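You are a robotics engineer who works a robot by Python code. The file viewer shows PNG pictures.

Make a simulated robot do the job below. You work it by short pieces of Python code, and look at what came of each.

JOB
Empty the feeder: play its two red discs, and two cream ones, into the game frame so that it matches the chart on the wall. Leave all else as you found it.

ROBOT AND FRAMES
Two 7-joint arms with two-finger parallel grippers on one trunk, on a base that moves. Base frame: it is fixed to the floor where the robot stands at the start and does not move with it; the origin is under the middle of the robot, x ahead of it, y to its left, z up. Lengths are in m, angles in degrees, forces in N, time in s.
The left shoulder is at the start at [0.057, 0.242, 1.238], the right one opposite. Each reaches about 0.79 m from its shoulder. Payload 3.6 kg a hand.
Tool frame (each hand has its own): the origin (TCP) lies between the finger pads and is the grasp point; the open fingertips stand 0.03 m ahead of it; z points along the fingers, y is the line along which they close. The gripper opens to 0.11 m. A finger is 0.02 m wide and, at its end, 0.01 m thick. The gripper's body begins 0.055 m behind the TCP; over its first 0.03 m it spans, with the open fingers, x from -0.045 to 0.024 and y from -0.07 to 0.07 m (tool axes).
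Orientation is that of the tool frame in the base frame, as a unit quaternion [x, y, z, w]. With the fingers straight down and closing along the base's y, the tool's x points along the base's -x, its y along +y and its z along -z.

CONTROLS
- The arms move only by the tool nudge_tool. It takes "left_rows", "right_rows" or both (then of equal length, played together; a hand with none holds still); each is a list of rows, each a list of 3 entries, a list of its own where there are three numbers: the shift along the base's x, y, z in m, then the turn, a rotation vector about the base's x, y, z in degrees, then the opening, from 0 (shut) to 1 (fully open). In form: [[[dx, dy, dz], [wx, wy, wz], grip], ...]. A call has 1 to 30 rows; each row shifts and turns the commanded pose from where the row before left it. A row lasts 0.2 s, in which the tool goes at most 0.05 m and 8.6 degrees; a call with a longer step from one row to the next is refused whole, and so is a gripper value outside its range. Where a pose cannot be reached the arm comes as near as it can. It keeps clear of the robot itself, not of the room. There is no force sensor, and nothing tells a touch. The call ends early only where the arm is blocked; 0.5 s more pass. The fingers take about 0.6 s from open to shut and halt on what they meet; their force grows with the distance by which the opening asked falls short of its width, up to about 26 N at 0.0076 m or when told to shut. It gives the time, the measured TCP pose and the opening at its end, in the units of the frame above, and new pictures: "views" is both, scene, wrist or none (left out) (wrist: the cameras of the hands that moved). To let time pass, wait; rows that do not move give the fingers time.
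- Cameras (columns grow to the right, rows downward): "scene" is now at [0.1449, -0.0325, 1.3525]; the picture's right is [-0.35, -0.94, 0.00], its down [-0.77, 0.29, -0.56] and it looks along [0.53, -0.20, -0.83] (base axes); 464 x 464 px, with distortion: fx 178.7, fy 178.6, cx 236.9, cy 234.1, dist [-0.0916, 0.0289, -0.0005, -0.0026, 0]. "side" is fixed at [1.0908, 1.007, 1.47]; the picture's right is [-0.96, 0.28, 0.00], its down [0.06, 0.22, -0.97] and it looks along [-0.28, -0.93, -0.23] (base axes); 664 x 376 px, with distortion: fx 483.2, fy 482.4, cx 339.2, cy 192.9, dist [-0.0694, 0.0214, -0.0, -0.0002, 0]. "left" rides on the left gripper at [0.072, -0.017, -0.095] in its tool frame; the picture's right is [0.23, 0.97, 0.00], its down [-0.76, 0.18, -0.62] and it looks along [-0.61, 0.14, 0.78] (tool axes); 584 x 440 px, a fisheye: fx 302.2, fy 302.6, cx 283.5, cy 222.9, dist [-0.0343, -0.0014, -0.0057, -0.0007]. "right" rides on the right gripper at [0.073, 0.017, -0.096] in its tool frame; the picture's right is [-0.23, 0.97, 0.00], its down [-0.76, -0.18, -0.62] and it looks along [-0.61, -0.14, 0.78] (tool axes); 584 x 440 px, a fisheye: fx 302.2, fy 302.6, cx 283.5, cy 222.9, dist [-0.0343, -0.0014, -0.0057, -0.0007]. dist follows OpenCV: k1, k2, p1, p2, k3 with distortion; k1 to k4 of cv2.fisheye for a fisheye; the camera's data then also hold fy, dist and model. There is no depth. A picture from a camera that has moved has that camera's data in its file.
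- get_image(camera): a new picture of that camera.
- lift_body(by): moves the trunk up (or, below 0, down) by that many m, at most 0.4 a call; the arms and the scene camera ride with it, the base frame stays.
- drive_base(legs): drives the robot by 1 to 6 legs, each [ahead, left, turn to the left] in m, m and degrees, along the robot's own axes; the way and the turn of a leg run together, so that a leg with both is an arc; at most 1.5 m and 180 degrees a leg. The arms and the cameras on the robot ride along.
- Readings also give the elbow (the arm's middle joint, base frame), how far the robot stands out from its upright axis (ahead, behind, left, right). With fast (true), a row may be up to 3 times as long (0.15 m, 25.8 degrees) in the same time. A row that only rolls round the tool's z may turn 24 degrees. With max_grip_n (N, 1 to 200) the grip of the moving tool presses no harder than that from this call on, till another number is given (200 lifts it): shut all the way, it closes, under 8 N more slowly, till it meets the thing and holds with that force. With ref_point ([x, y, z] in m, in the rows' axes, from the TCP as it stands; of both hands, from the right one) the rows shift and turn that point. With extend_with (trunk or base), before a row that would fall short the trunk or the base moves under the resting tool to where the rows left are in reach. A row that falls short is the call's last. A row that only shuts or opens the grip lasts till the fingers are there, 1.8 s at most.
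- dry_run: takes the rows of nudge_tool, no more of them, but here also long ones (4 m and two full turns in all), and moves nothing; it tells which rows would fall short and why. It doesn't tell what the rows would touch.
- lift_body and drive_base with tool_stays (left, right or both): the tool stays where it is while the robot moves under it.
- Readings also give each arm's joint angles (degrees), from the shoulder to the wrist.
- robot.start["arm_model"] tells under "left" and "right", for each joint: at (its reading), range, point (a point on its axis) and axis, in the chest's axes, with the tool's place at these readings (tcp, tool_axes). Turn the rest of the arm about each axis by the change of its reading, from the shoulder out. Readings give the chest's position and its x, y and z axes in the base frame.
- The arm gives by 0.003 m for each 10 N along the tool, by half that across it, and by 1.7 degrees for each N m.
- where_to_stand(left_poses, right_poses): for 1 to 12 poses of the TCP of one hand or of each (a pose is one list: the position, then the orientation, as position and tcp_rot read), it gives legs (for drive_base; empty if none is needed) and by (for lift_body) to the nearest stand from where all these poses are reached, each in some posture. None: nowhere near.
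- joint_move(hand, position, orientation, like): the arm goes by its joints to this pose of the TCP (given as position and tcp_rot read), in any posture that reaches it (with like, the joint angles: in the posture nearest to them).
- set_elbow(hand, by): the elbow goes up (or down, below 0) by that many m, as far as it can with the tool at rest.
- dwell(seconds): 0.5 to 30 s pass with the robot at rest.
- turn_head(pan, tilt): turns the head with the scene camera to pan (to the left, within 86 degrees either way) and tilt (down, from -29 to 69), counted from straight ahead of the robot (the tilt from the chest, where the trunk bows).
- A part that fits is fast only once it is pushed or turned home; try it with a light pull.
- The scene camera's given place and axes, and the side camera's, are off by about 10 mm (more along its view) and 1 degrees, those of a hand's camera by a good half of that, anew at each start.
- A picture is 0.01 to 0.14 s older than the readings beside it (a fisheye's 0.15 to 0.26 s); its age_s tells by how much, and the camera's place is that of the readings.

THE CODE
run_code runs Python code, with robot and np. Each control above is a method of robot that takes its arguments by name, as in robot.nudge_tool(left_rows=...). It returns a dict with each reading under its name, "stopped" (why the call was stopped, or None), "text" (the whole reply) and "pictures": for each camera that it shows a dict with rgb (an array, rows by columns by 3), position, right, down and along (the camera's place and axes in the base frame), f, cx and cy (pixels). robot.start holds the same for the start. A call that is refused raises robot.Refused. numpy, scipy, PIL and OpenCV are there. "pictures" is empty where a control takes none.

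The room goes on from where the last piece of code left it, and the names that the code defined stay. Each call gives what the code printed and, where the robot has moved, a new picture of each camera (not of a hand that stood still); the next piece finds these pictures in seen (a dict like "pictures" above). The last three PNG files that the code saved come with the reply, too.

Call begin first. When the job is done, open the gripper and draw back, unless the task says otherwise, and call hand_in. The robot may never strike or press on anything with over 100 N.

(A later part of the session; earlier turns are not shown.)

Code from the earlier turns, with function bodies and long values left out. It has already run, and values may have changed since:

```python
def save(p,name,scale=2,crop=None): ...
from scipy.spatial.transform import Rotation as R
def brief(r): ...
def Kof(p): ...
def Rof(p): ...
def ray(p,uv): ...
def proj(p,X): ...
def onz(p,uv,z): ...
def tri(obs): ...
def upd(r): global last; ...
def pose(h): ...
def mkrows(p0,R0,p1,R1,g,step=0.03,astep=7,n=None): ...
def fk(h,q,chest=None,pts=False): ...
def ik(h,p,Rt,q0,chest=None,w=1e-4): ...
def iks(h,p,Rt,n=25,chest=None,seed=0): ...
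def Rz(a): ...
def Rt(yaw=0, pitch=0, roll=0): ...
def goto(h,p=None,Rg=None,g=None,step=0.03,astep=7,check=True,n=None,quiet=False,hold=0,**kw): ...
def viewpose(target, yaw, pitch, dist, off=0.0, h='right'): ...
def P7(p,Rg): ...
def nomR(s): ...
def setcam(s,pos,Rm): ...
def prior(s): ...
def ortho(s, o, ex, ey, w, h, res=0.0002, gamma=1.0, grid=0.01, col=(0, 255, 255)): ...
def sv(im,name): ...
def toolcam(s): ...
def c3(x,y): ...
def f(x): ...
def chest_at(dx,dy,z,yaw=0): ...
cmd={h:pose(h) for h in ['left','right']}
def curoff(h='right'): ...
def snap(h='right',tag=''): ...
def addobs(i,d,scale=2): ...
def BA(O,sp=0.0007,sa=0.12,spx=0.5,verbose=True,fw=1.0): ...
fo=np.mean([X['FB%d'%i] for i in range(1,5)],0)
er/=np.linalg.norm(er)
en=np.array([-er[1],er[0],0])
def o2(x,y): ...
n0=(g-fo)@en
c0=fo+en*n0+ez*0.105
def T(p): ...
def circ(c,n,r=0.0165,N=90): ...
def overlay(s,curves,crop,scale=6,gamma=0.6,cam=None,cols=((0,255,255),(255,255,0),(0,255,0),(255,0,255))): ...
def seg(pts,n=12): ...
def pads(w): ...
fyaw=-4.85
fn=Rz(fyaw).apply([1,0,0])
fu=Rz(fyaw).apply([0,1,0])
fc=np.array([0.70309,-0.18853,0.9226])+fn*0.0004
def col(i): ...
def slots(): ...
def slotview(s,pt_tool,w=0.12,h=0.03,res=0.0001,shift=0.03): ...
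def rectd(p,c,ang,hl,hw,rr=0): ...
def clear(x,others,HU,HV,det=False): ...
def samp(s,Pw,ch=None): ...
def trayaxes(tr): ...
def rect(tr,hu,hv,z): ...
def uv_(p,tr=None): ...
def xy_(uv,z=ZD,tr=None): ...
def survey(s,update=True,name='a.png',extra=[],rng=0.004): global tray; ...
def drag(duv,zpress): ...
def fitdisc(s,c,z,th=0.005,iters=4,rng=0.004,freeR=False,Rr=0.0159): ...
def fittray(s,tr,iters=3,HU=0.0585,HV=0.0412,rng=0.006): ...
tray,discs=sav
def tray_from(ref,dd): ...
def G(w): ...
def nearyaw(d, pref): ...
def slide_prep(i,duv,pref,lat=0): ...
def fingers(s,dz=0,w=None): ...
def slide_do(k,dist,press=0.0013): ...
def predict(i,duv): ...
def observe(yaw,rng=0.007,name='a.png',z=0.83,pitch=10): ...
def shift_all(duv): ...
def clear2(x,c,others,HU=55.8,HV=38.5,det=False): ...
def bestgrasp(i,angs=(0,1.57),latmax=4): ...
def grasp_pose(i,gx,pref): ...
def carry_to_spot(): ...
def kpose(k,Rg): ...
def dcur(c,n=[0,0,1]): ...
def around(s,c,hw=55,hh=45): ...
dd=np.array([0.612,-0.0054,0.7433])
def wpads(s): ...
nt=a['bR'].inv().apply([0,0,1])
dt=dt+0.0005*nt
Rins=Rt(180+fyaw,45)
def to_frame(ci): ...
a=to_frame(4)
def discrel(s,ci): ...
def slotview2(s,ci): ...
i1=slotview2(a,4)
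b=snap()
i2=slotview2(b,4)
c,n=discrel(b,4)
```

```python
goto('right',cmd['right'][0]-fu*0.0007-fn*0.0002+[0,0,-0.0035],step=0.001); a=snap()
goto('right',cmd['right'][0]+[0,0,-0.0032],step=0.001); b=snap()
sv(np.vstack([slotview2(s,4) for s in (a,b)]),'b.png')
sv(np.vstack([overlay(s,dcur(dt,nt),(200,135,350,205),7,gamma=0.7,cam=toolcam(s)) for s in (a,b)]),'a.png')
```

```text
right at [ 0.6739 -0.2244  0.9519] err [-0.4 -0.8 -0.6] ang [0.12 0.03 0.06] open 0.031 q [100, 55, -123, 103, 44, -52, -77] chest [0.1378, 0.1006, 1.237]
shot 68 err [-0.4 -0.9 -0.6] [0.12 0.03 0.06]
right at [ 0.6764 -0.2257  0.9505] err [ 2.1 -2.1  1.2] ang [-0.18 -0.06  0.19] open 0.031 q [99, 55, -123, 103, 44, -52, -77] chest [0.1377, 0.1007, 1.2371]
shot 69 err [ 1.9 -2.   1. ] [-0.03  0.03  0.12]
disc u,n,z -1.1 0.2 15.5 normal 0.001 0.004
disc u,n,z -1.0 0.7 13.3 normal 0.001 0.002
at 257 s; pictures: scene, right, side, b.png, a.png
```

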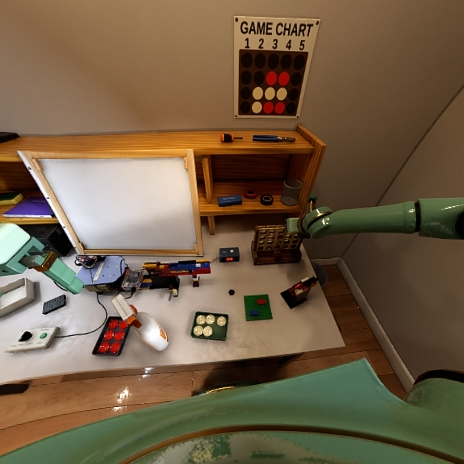

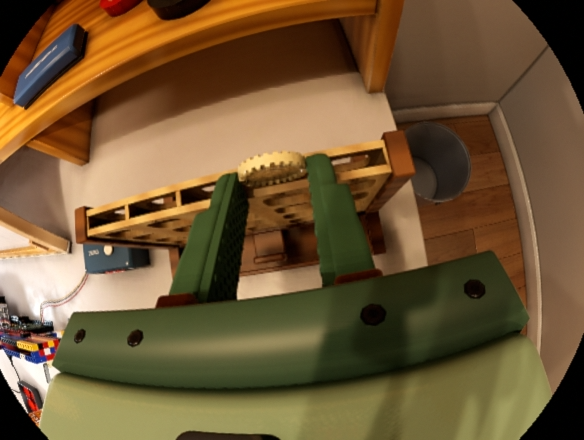

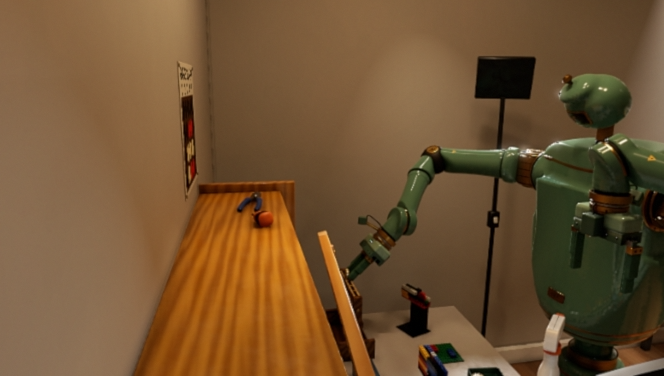

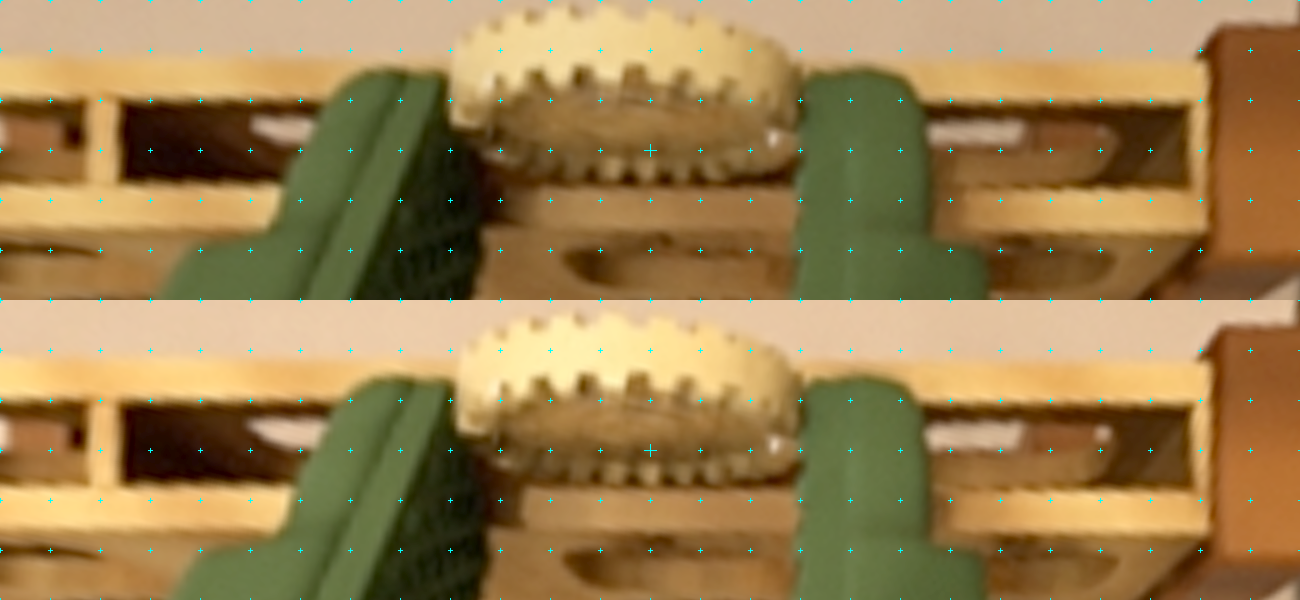

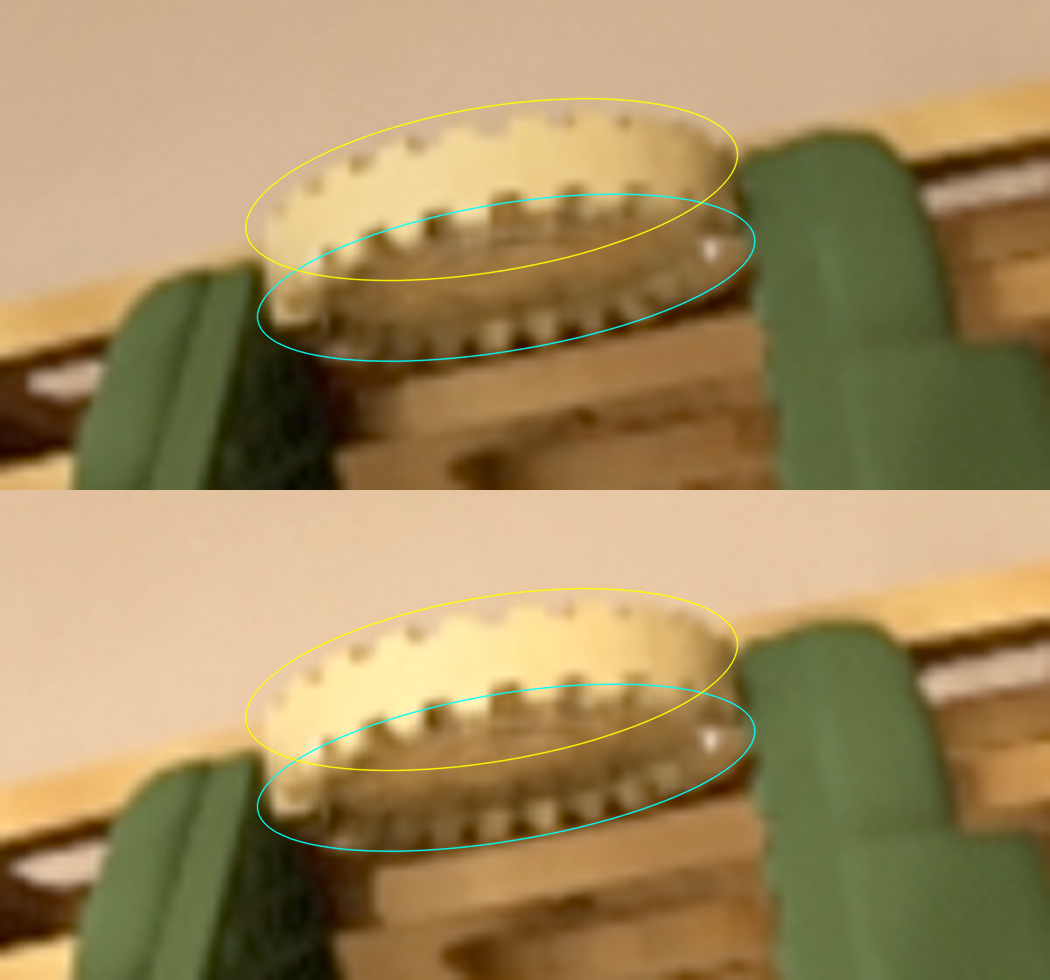

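```python
goto('right',cmd['right'][0]+fn*0.0005+[0,0,-0.001],step=0.001); a=snap()
sv(slotview2(a,4),'b.png')
sv(overlay(a,dcur(dt,nt),(200,135,350,205),7,gamma=0.7,cam=toolcam(a)),'a.png')
```

```text
right at [ 0.6761 -0.2256  0.9502] err [ 1.3 -1.9  1.9] ang [-0.18 -0.06  0.19] open 0.031 q [99, 55, -123, 103, 44, -52, -77] chest [0.1374, 0.1009, 1.2371]
shot 70 err [ 1.3 -1.9  1.9] [-0.18 -0.06  0.19]
disc u,n,z -1.2 0.9 13.1 normal 0.001 0.001
at 258 s; pictures: scene, side, b.png, a.png
```

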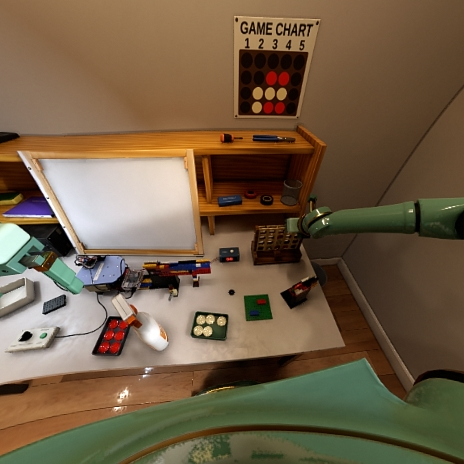

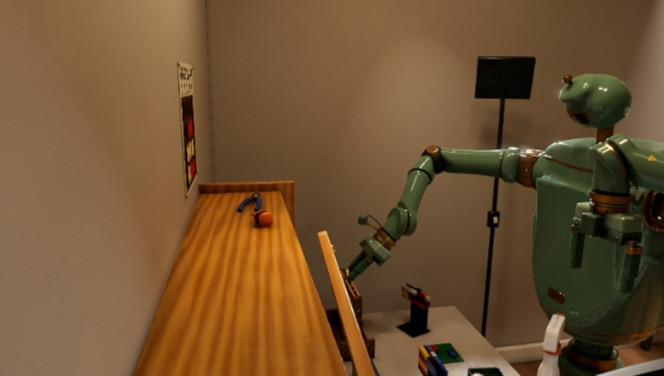

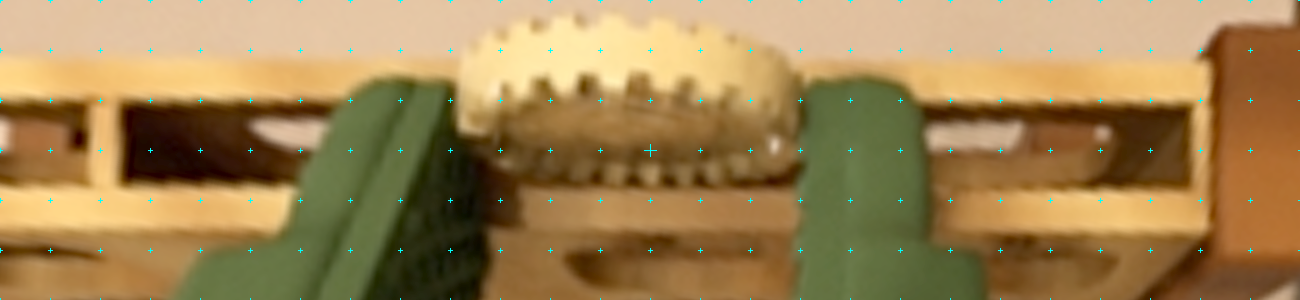

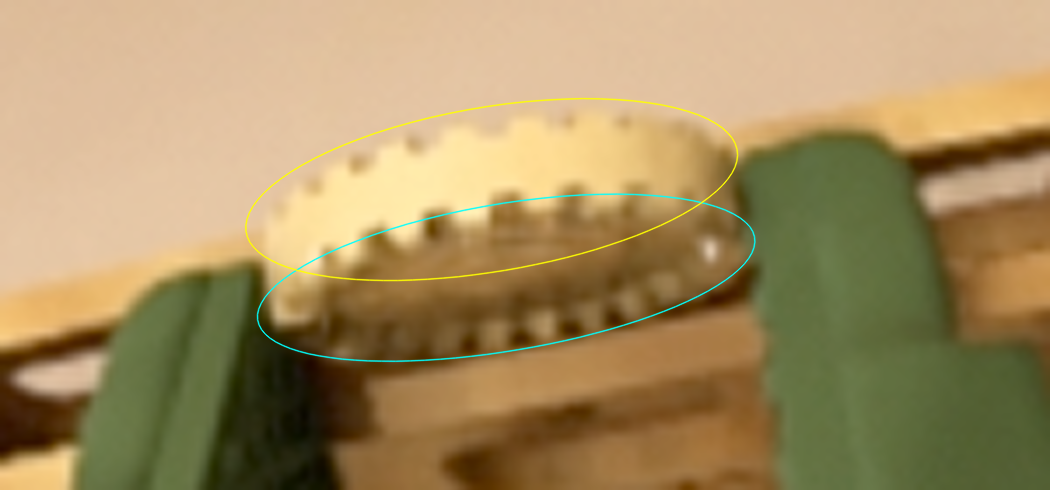

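```python
goto('right',cmd['right'][0]+[0,0,0.0017],step=0.001); a=snap()
i1=slotview2(a,4)
sv(i1,'b.png')
```

```text
right at [ 0.6753 -0.2225  0.9503] err [0.5 1.2 0.3] ang [0.03 0.29 0.02] open 0.031 q [100, 55, -123, 103, 44, -52, -77] chest [0.1375, 0.1008, 1.237]
shot 71 err [ 1.2 -0.2  0.1] [ 0.01 -0.07  0.02]
disc u,n,z -0.8 1.0 13.5 normal 0.002 0.002
at 259 s; pictures: scene, side, b.png
```

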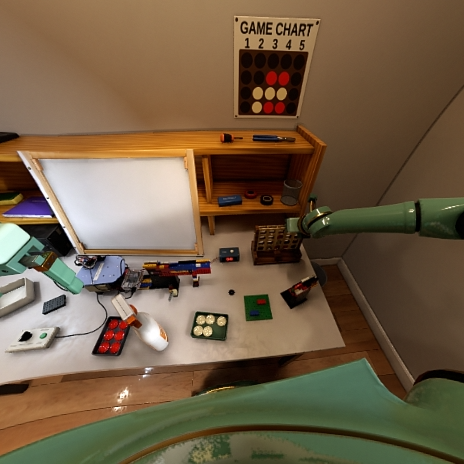

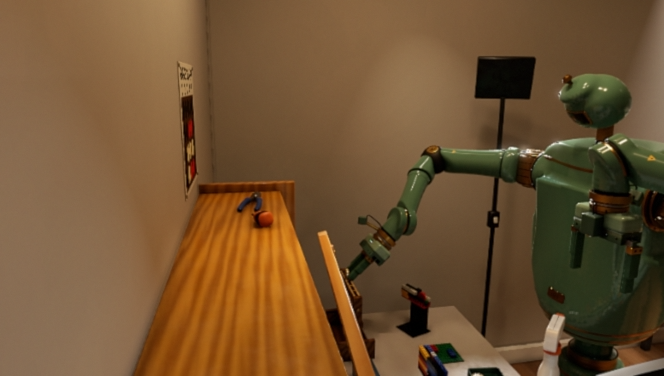

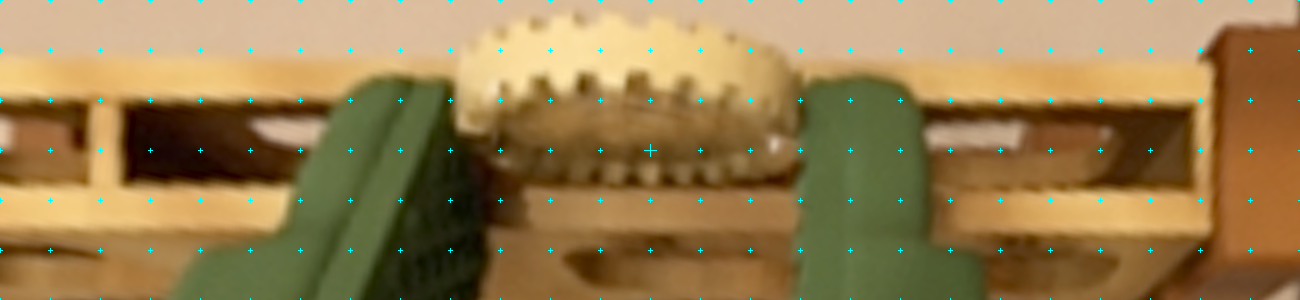

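```python
goto('right',g=G(0.040),hold=4); a=snap()
goto('right',cmd['right'][0]-fn*0.01+[0,0,0.015],step=0.006,quiet=True)
goto('right',T(col(3)-fn*0.09+[0,0,0.0]),Rt(180+fyaw,60),g=1,step=0.02); b=snap()
save(a,'a.png',4,(130,90,430,270)); save((255*(b['rgb']/255.)**0.6).astype(np.uint8),'b.png',2)
r=robot.get_image(camera='scene'); save((255*(r['pictures']['scene']['rgb']/255.)**0.6).astype(np.uint8),'c.png',8,(235,200,335,280))
```

```text
right at [ 0.6757 -0.2237  0.9499] err [ 0.9 -0.  -0.1] ang [0.08 0.03 0.17] open 0.0397 q [100, 55, -123, 103, 44, -52, -77] chest [0.1378, 0.1007, 1.237]
shot 72 err [ 0.9 -0.  -0.1] [0.08 0.03 0.17]
right at [ 0.6125 -0.1793  0.9224] err [-0.3  0.9  0.1] ang [-0.06  0.04 -0.09] open 0.1101 q [82, 56, -118, 117, 14, -76, -47] chest [0.1377, 0.1006, 1.237]
shot 73 err [ 0.   0.7 -0.3] [-0.16  0.05 -0.14]
at 264 s; pictures: scene, right, side, a.png, b.png, c.png
```

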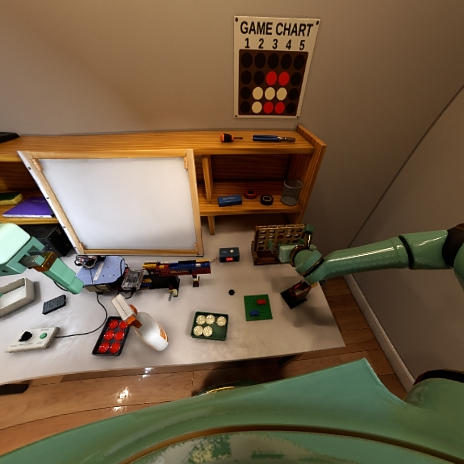

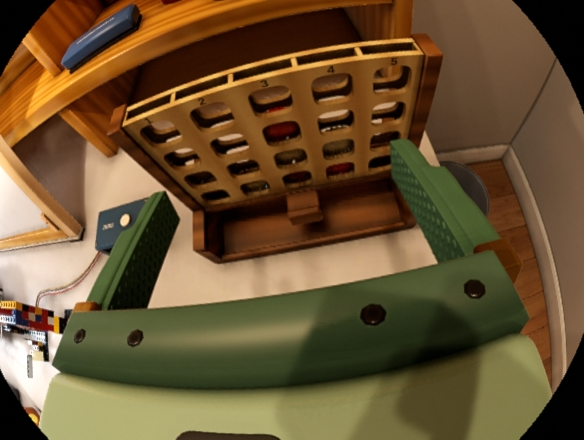

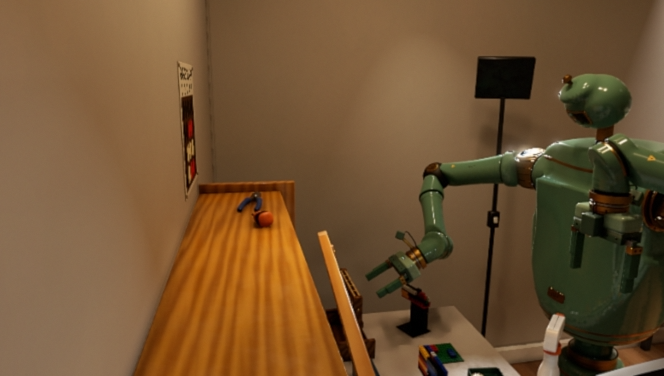

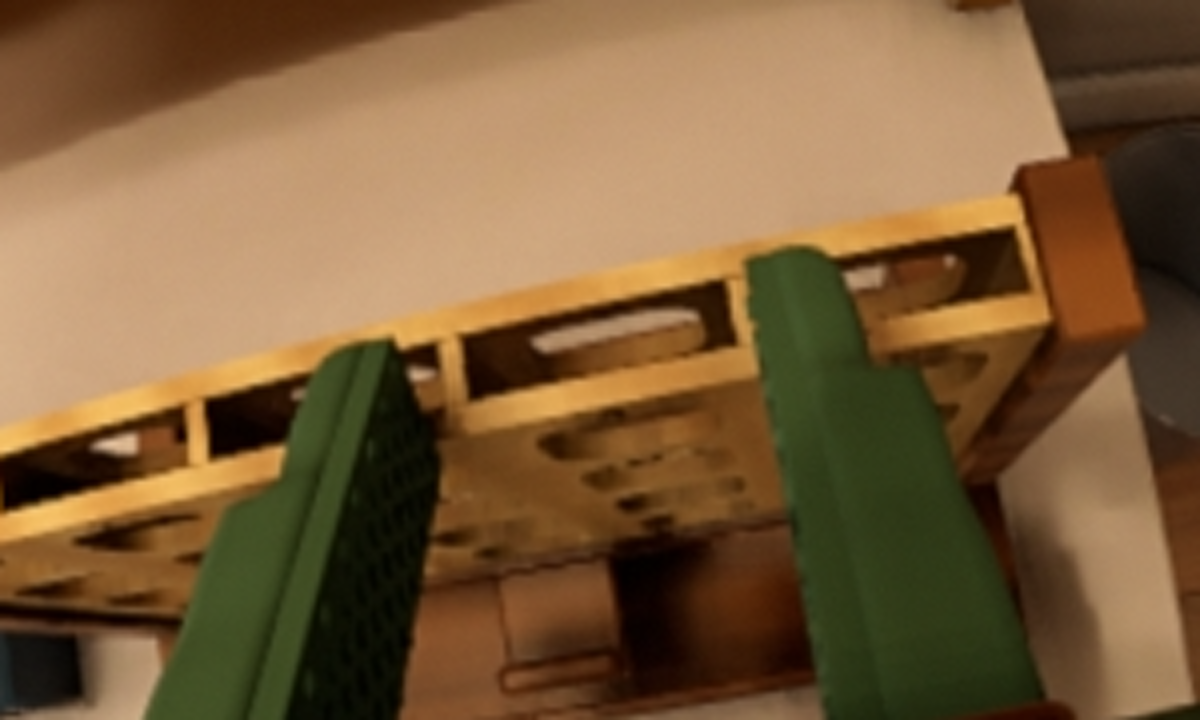

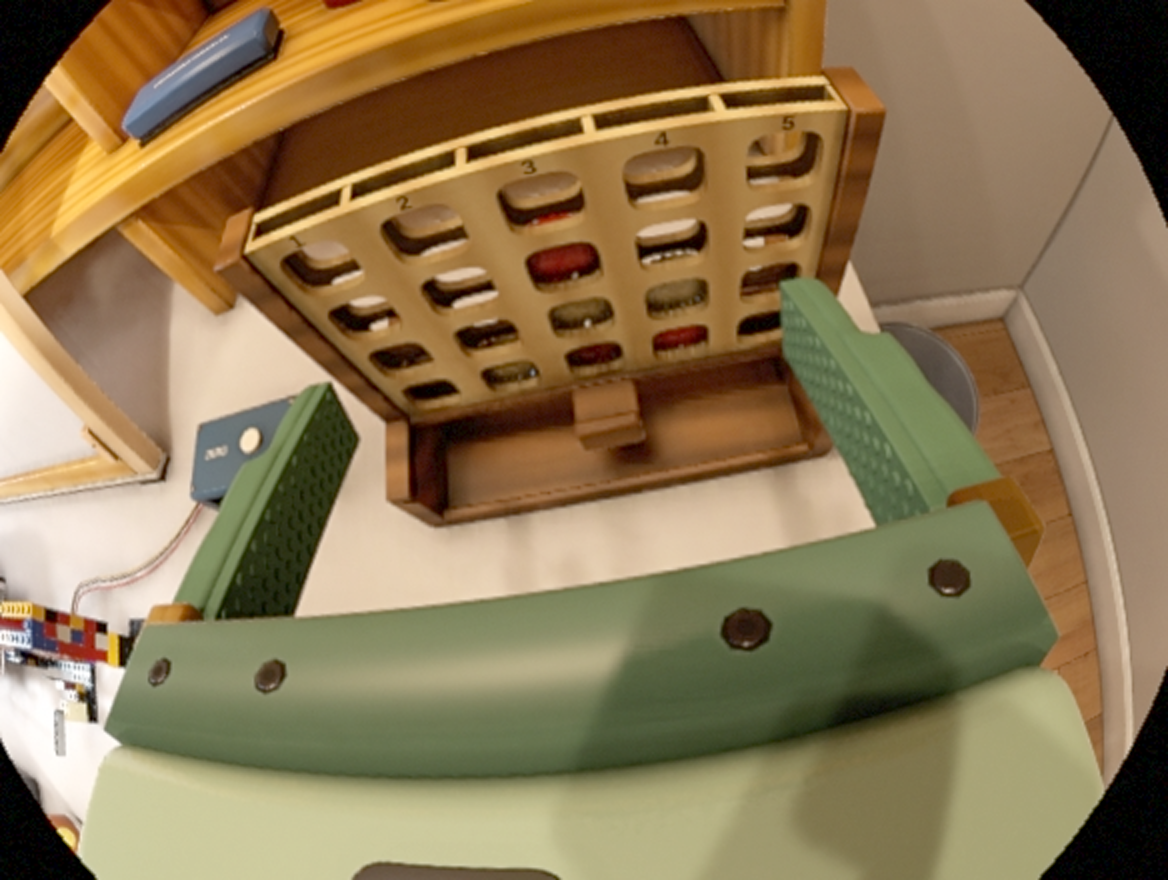

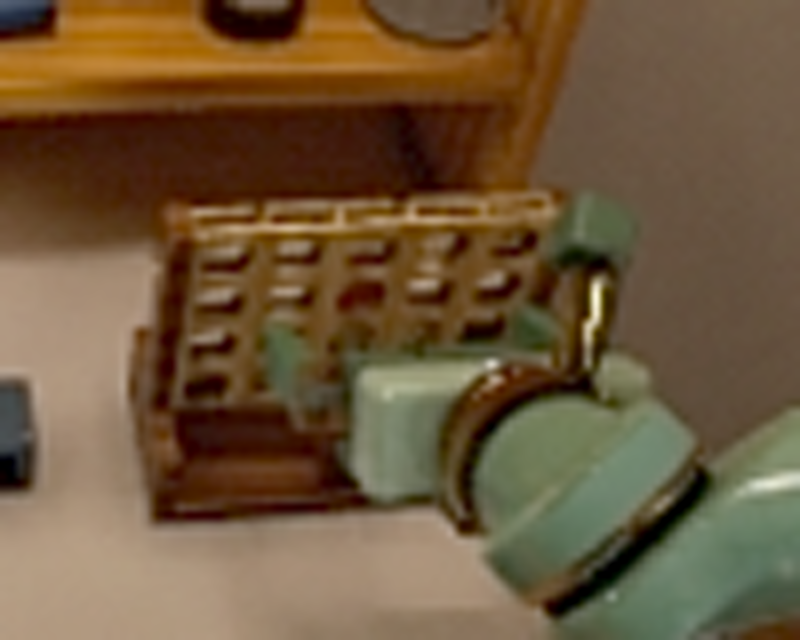

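```python
goto('right',cmd['right'][0]+[0,0,0.08],step=0.02,quiet=True)
goto('right',T([0.56,-0.18,1.0]),Rt(150,15),step=0.02,quiet=True)
Dr=fo+en*(n0-0.0015)-er*0.021
goto('right',T([Dr[0],Dr[1],0.97]),Rt(106.5),g=0.25,step=0.02,quiet=True)
goto('right',T([Dr[0],Dr[1],0.915]),Rt(106.5),step=0.015); a=snap()
Dc=np.array([Dr[0],Dr[1],0.8515])
sv(overlay(a,dcur(Dc,en),(200,40,360,220),5),'a.png')
sv(np.vstack([ortho(a,np.array([c0[0],c0[1],z]),er,en,0.12,0.05,res=0.00012,gamma=0.4,grid=0.005) for z in (0.855,0.866)]),'c.png')
```

```text
right at [ 0.4787 -0.1841  0.9141] err [-0.1  0.6 -0.8] ang [-0.   -0.    0.17] open 0.0396 q [95, 61, -117, 119, 98, -78, -23] chest [0.1352, 0.1014, 1.2425]
shot 74 err [ 0.1  1.1 -0.1] [-0.09  0.07  0.17]
at 272 s; pictures: scene, right, side, a.png, c.png
```

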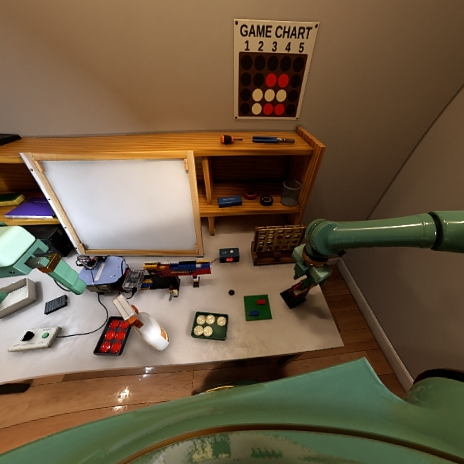

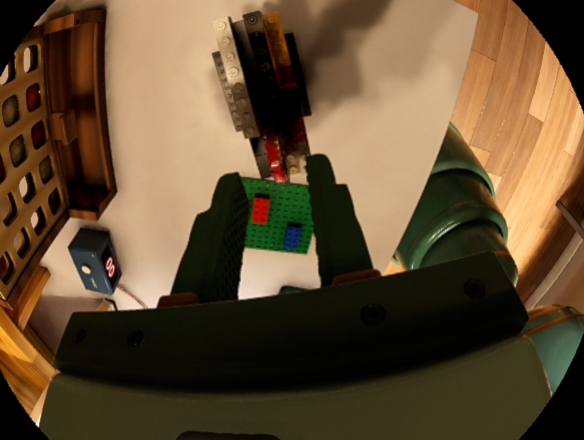

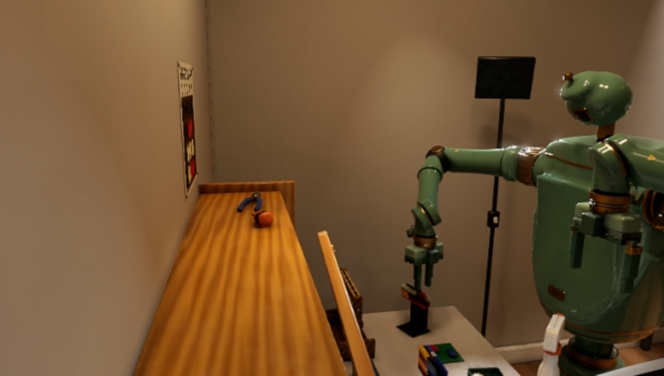

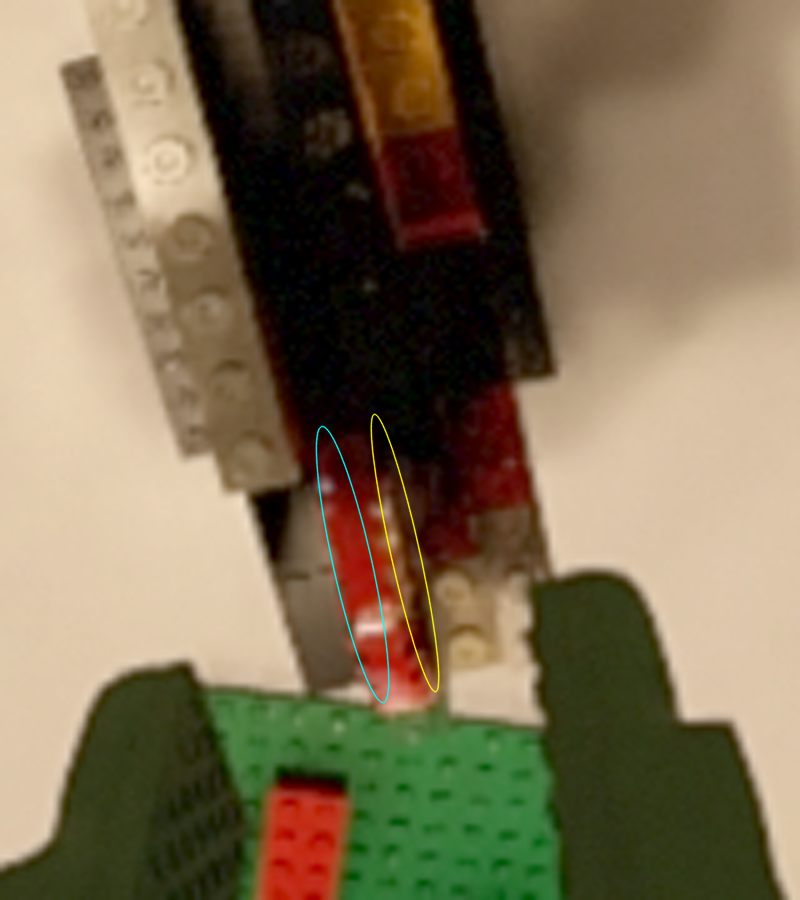

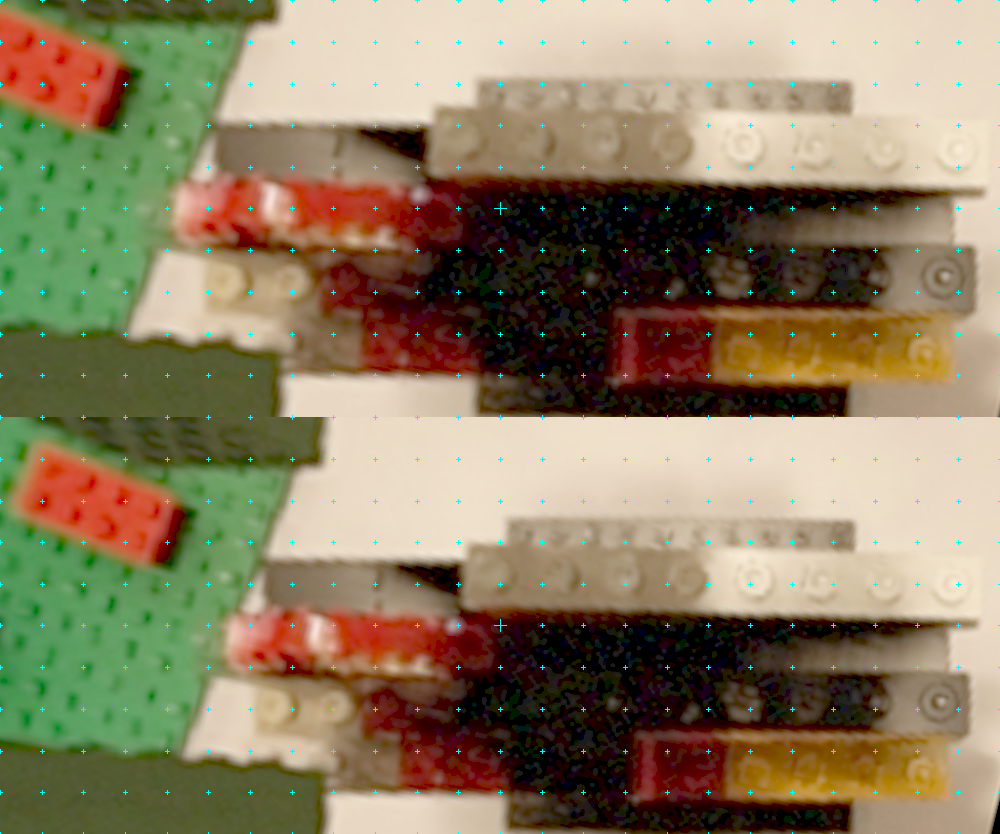

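```python
Dr=fo+en*(n0-0.0015)-er*0.022
goto('right',cmd['right'][0]+np.array([Dr[0],Dr[1],0.8895])-a['bp'],Rt(105.8),g=G(0.018),step=0.005); a=snap(); print(a['bp'])
cur=[circ([0,y,0.038],[0,1,0],0.016) for y in (-0.003,0.003)]+pads(a['open'])
sv(overlay(a,cur,(230,120,330,230),9,cam=toolcam(a)),'a.png')
```

```text
right at [ 0.4793 -0.1849  0.8893] err [ 0.3 -0.4 -0.9] ang [-0.04  0.32  0.14] open 0.0183 q [92, 59, -117, 116, 95, -76, -23] chest [0.1352, 0.1014, 1.2425]
shot 75 err [ 0.3 -0.5 -0.7] [-0.11  0.23  0.14]
[ 0.48001545 -0.18498567  0.88968242]
at 274 s; pictures: scene, right, side, a.png
```

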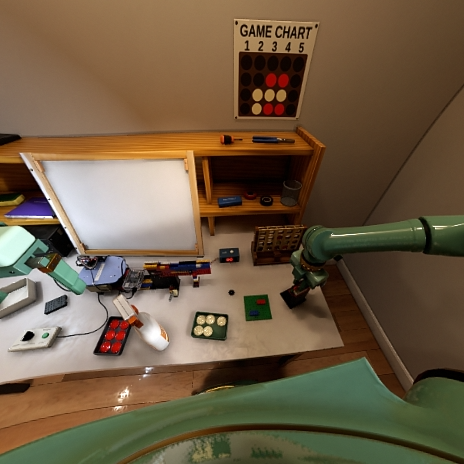

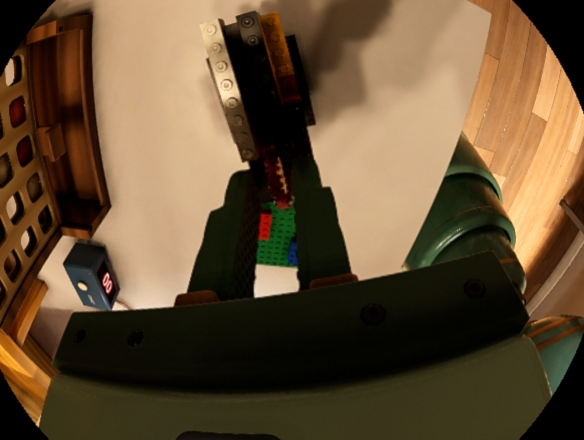

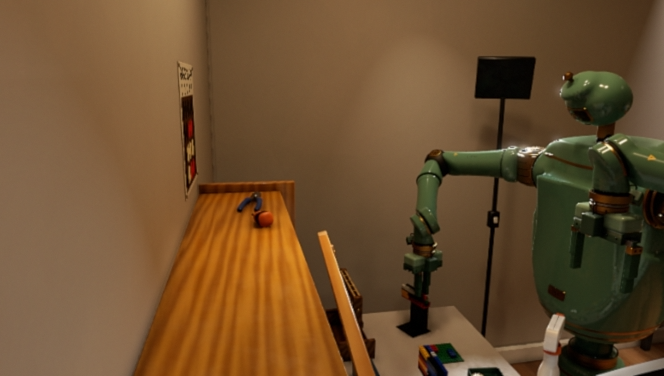

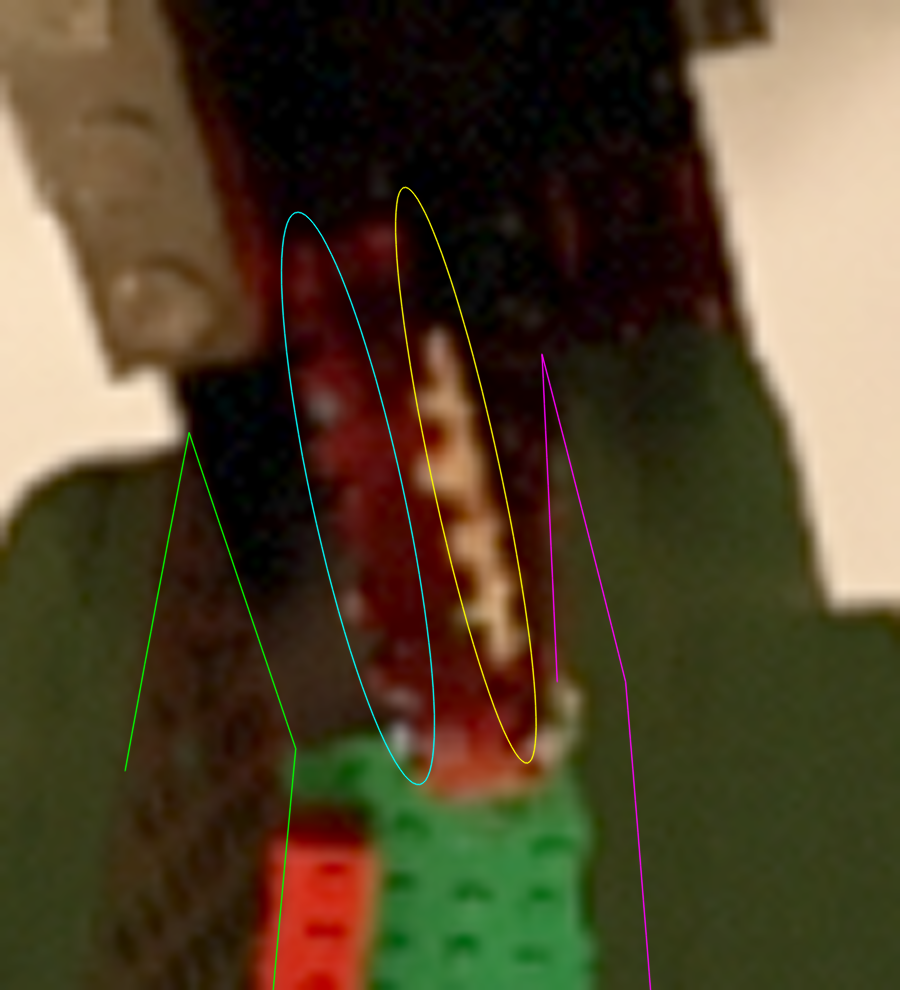

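```python
goto('right',cmd['right'][0]-er*0.0008,quiet=True)
goto('right',g=0,hold=5,max_grip_n=12)
goto('right',cmd['right'][0]+[0,0,0.008],step=0.003,quiet=True)
goto('right',cmd['right'][0]+[0,0,0.04],step=0.01); b=snap()
sv(overlay(b,[circ([0,y,0.038],[0,1,0],0.016) for y in (-0.003,0.003)],(220,100,340,230),6,cam=toolcam(b)),'b.png')
assert 0.004<b['open']<0.008
goto('right',cmd['right'][0]+[0,0,0.075],quiet=True)
goto('right',T(col(4)+[-0.05,0,0.088]),Rt(90+fyaw),step=0.025,quiet=True)
goto('right',T(col(4)+[0,0,0.072]),Rt(90+fyaw),step=0.015,quiet=True)
goto('right',T(col(4)+[0,0,0.059]),Rt(90+fyaw),step=0.005); a=snap()
sv(slotview(a,[0,0,0.038]),'c.png')
sv(overlay(a,slots(),(200,40,360,220),5,cols=[(0,255,255)]),'a.png')
```

```text
right at [ 0.4797 -0.1841  0.8895] err [ 0.9 -0.3 -0.7] ang [-0.04  0.32  0.14] open 0.0058 q [94, 59, -119, 117, 95, -75, -23] chest [0.1362, 0.1007, 1.2408]
right at [ 0.4795 -0.1841  0.9381] err [ 0.7 -0.3 -0.1] ang [-0.04  0.32  0.14] open 0.0058 q [100, 61, -118, 121, 102, -82, -21] chest [0.1362, 0.1006, 1.2408]
shot 76 err [ 0.8 -0.3 -0.3] [0.12 0.34 0.14]
right at [ 0.7018 -0.2261  0.9813] err [ 1.6 -1.1 -1. ] ang [0.25 0.07 0.23] open 0.0058 q [96, 35, -106, 56, 127, -91, -38] chest [0.1355, 0.1001, 1.2451]
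shot 77 err [ 1.4 -1.4 -0.9] [0.25 0.07 0.23]
disc centre [ 0.7009 -0.2261  0.944 ] u,n,z from col3 -37.6 0.6 21.4
at 285 s; pictures: scene, right, side, b.png, c.png, a.png
```

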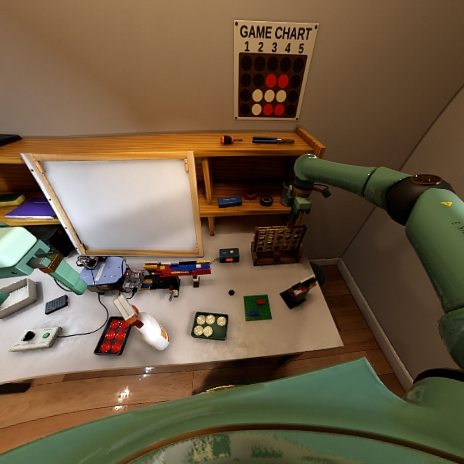

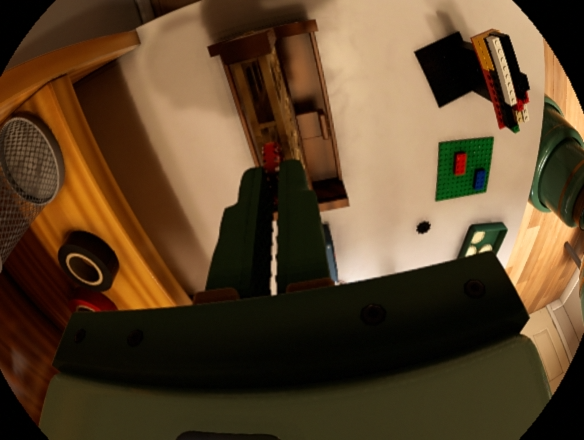

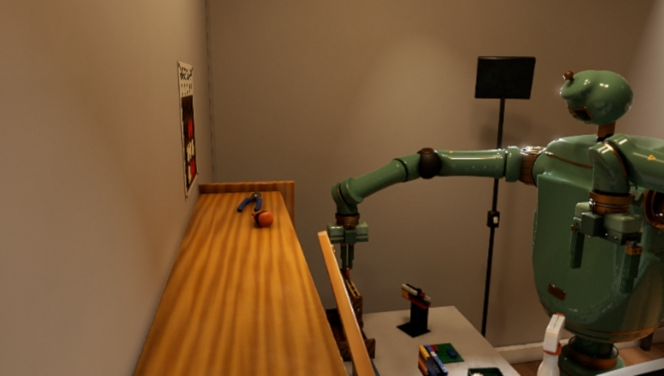

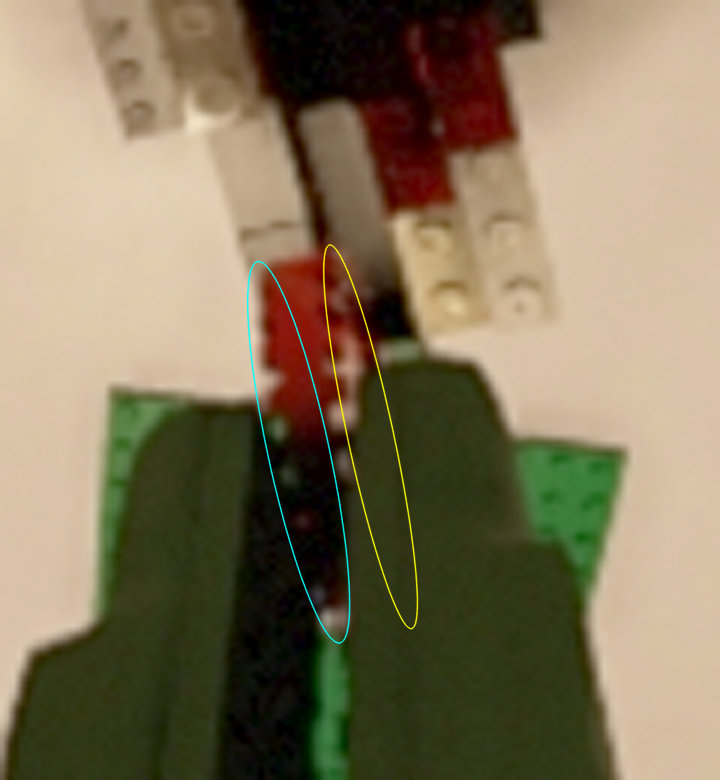

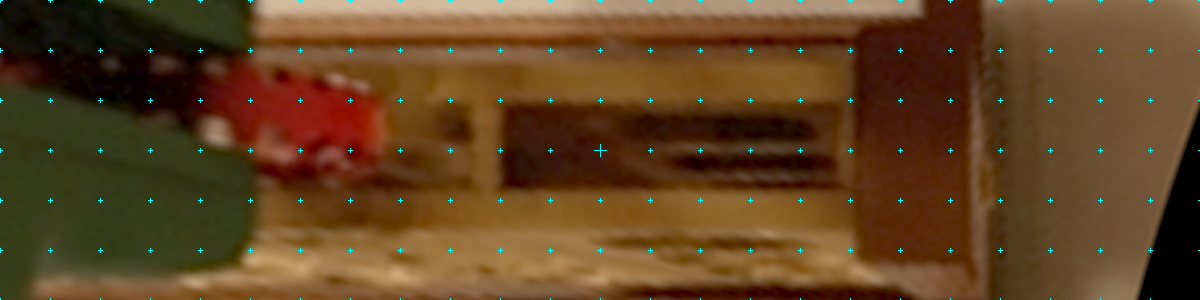

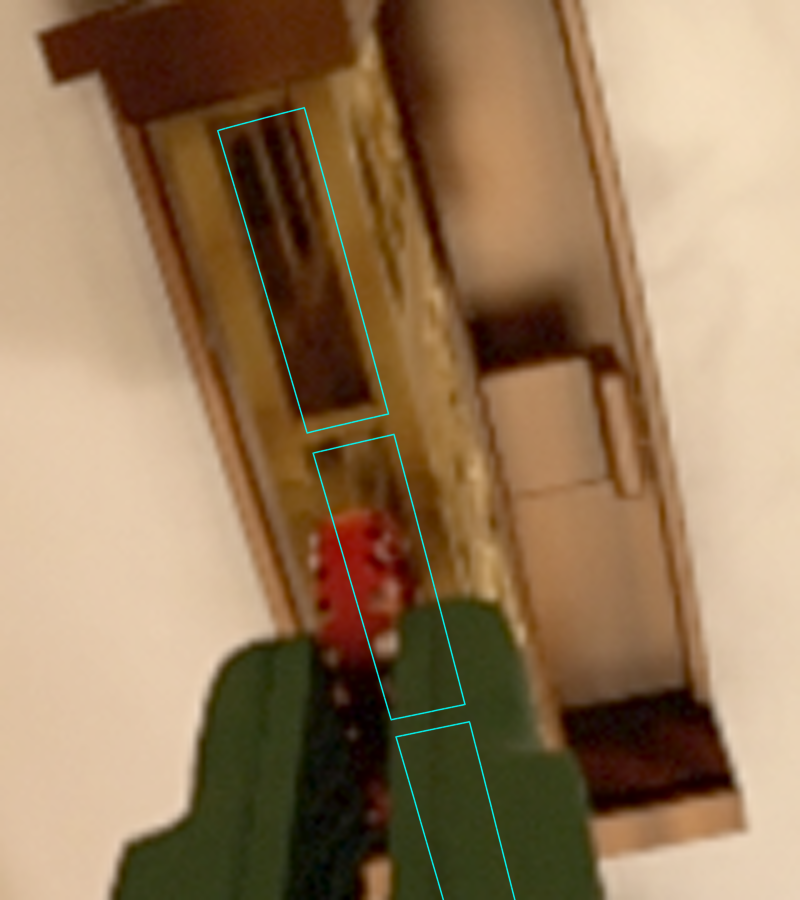

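```python
goto('right',cmd['right'][0]+fn*0.0006-fu*0.0005+[0,0,-0.003],step=0.002,quiet=True)
goto('right',cmd['right'][0]+[0,0,-0.006],step=0.0015); a=snap()
goto('right',cmd['right'][0]+[0,0,-0.006],step=0.002); b=snap()
sv(np.vstack([slotview(s,[0,0,0.038]) for s in (a,b)]),'a.png')
sv(np.hstack([overlay(s,[circ([0,y,0.038],[0,1,0],0.016) for y in (-0.003,0.003)],(220,100,340,230),5,cam=toolcam(s)) for s in (a,b)]),'b.png')
```

```text
right at [ 0.701  -0.225   0.9736] err [0.3 0.6 0.3] ang [0.25 0.23 0.23] open 0.0058 q [95, 34, -106, 55, 126, -90, -39] chest [0.1355, 0.1001, 1.2451]
shot 78 err [0.4 0.6 0.5] [0.25 0.23 0.23]
right at [ 0.7021 -0.2267  0.9675] err [ 1.4 -1.1  0.2] ang [0.25 0.23 0.23] open 0.0058 q [94, 34, -106, 54, 126, -90, -40] chest [0.1352, 0.1001, 1.2451]
shot 79 err [ 1.4 -1.1  0. ] [0.25 0.23 0.23]
disc centre [ 0.7009 -0.225   0.9349] u,n,z from col3 -36.5 0.5 12.3
disc centre [ 0.702  -0.2265  0.9294] u,n,z from col3 -37.9 1.7 6.8
at 289 s; pictures: scene, right, side, a.png, b.png
```

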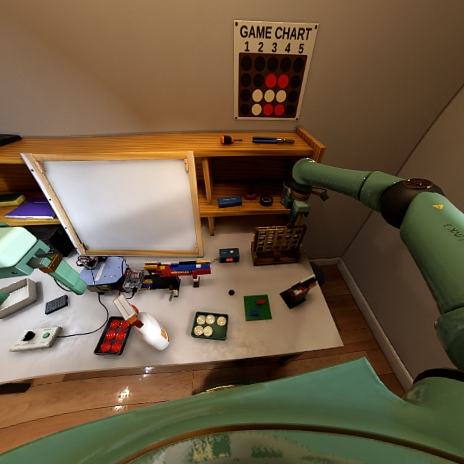

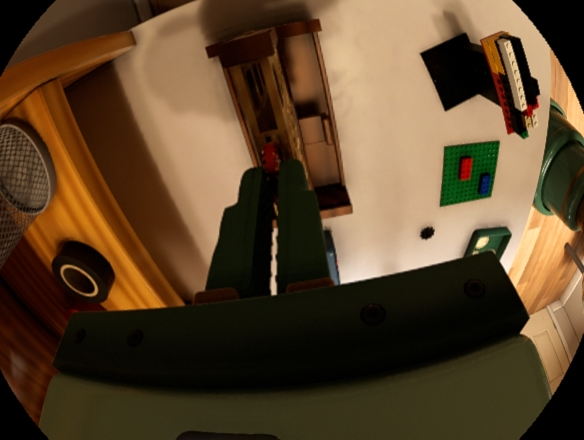

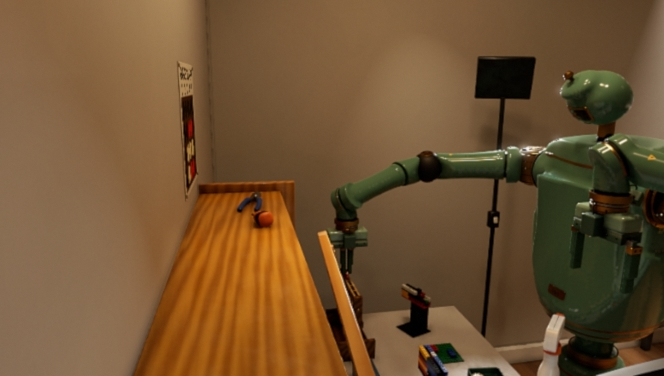

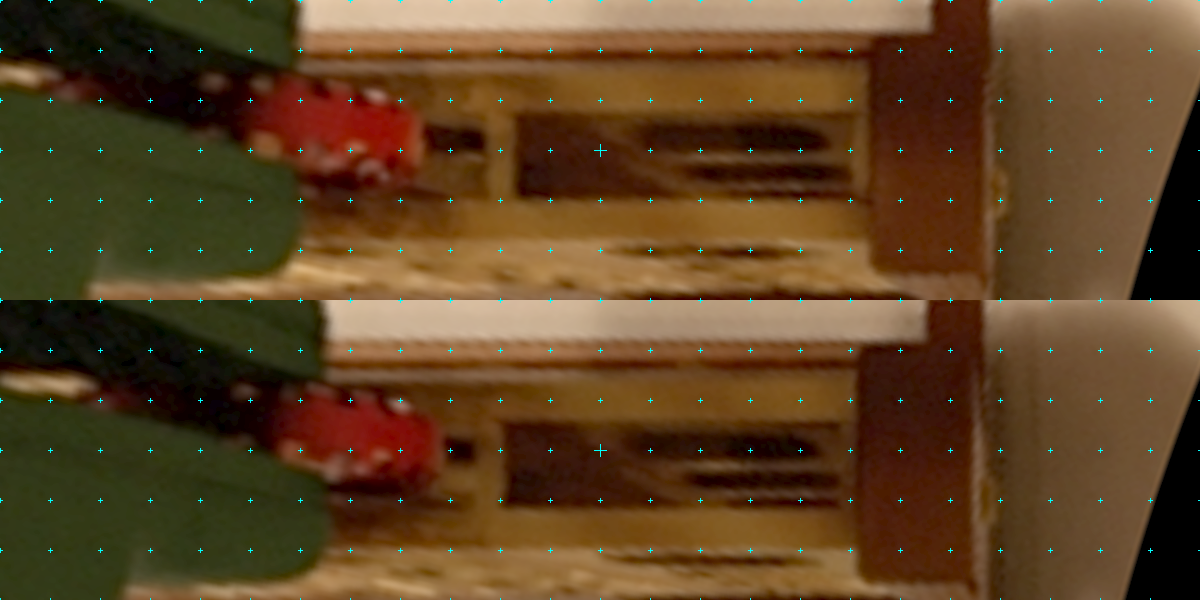

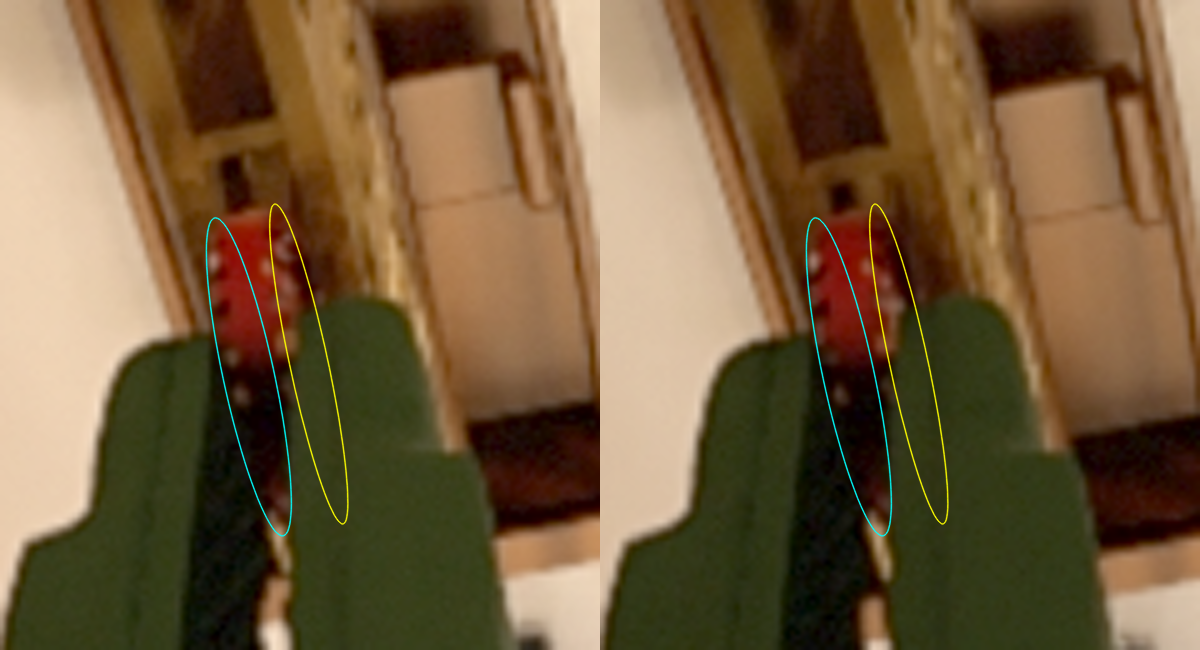

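```python
goto('right',cmd['right'][0]-fn*0.0006+[0,0,-0.002],step=0.002,quiet=True)
goto('right',g=0.15,hold=5); a=snap()
goto('right',cmd['right'][0]+[0,0,0.04],step=0.015,quiet=True)
goto('right',T([0.56,-0.10,0.99]),Rt(30,-15),g=0.8,quiet=True); b=snap()
save((255*(b['rgb'][::-1,::-1]/255.)**0.6).astype(np.uint8),'b.png',2)
goto('right',T([0.46,0.09,0.90]),Rt(60,0),quiet=True)
discs.pop(1)
s=observe(76)
```

```text
right at [ 0.7015 -0.2252  0.9662] err [1.4 0.3 0.9] ang [0.41 0.06 0.07] open 0.0169 q [94, 34, -106, 55, 125, -89, -39] chest [0.1355, 0.1001, 1.2451]
shot 80 err [1.4 0.3 0.9] [0.41 0.06 0.07]
shot 81 err [ 0.7 -1.2 -0.8] [0.01 0.02 0.04]
shot 82 err [-1.6  0.9  2. ] [ 0.01 -0.09 -0.02]
tray [ 0.4369  0.1252 75.7126] [-0.2, -0.1, -0.9, -0.2]
  2 [  7.  -17.4] q 0.96 R 15.8
  3 [ 38.8 -18.1] q 0.81 R 15.7
  4 [-35.6  20.4] q 0.9 R 15.5
  5 [ 5.5 22.9] q 0.9 R 15.5
  6 [37.3 17.8] q 0.71 R 15.5
at 300 s; pictures: scene, right, side, b.png, a.png
```

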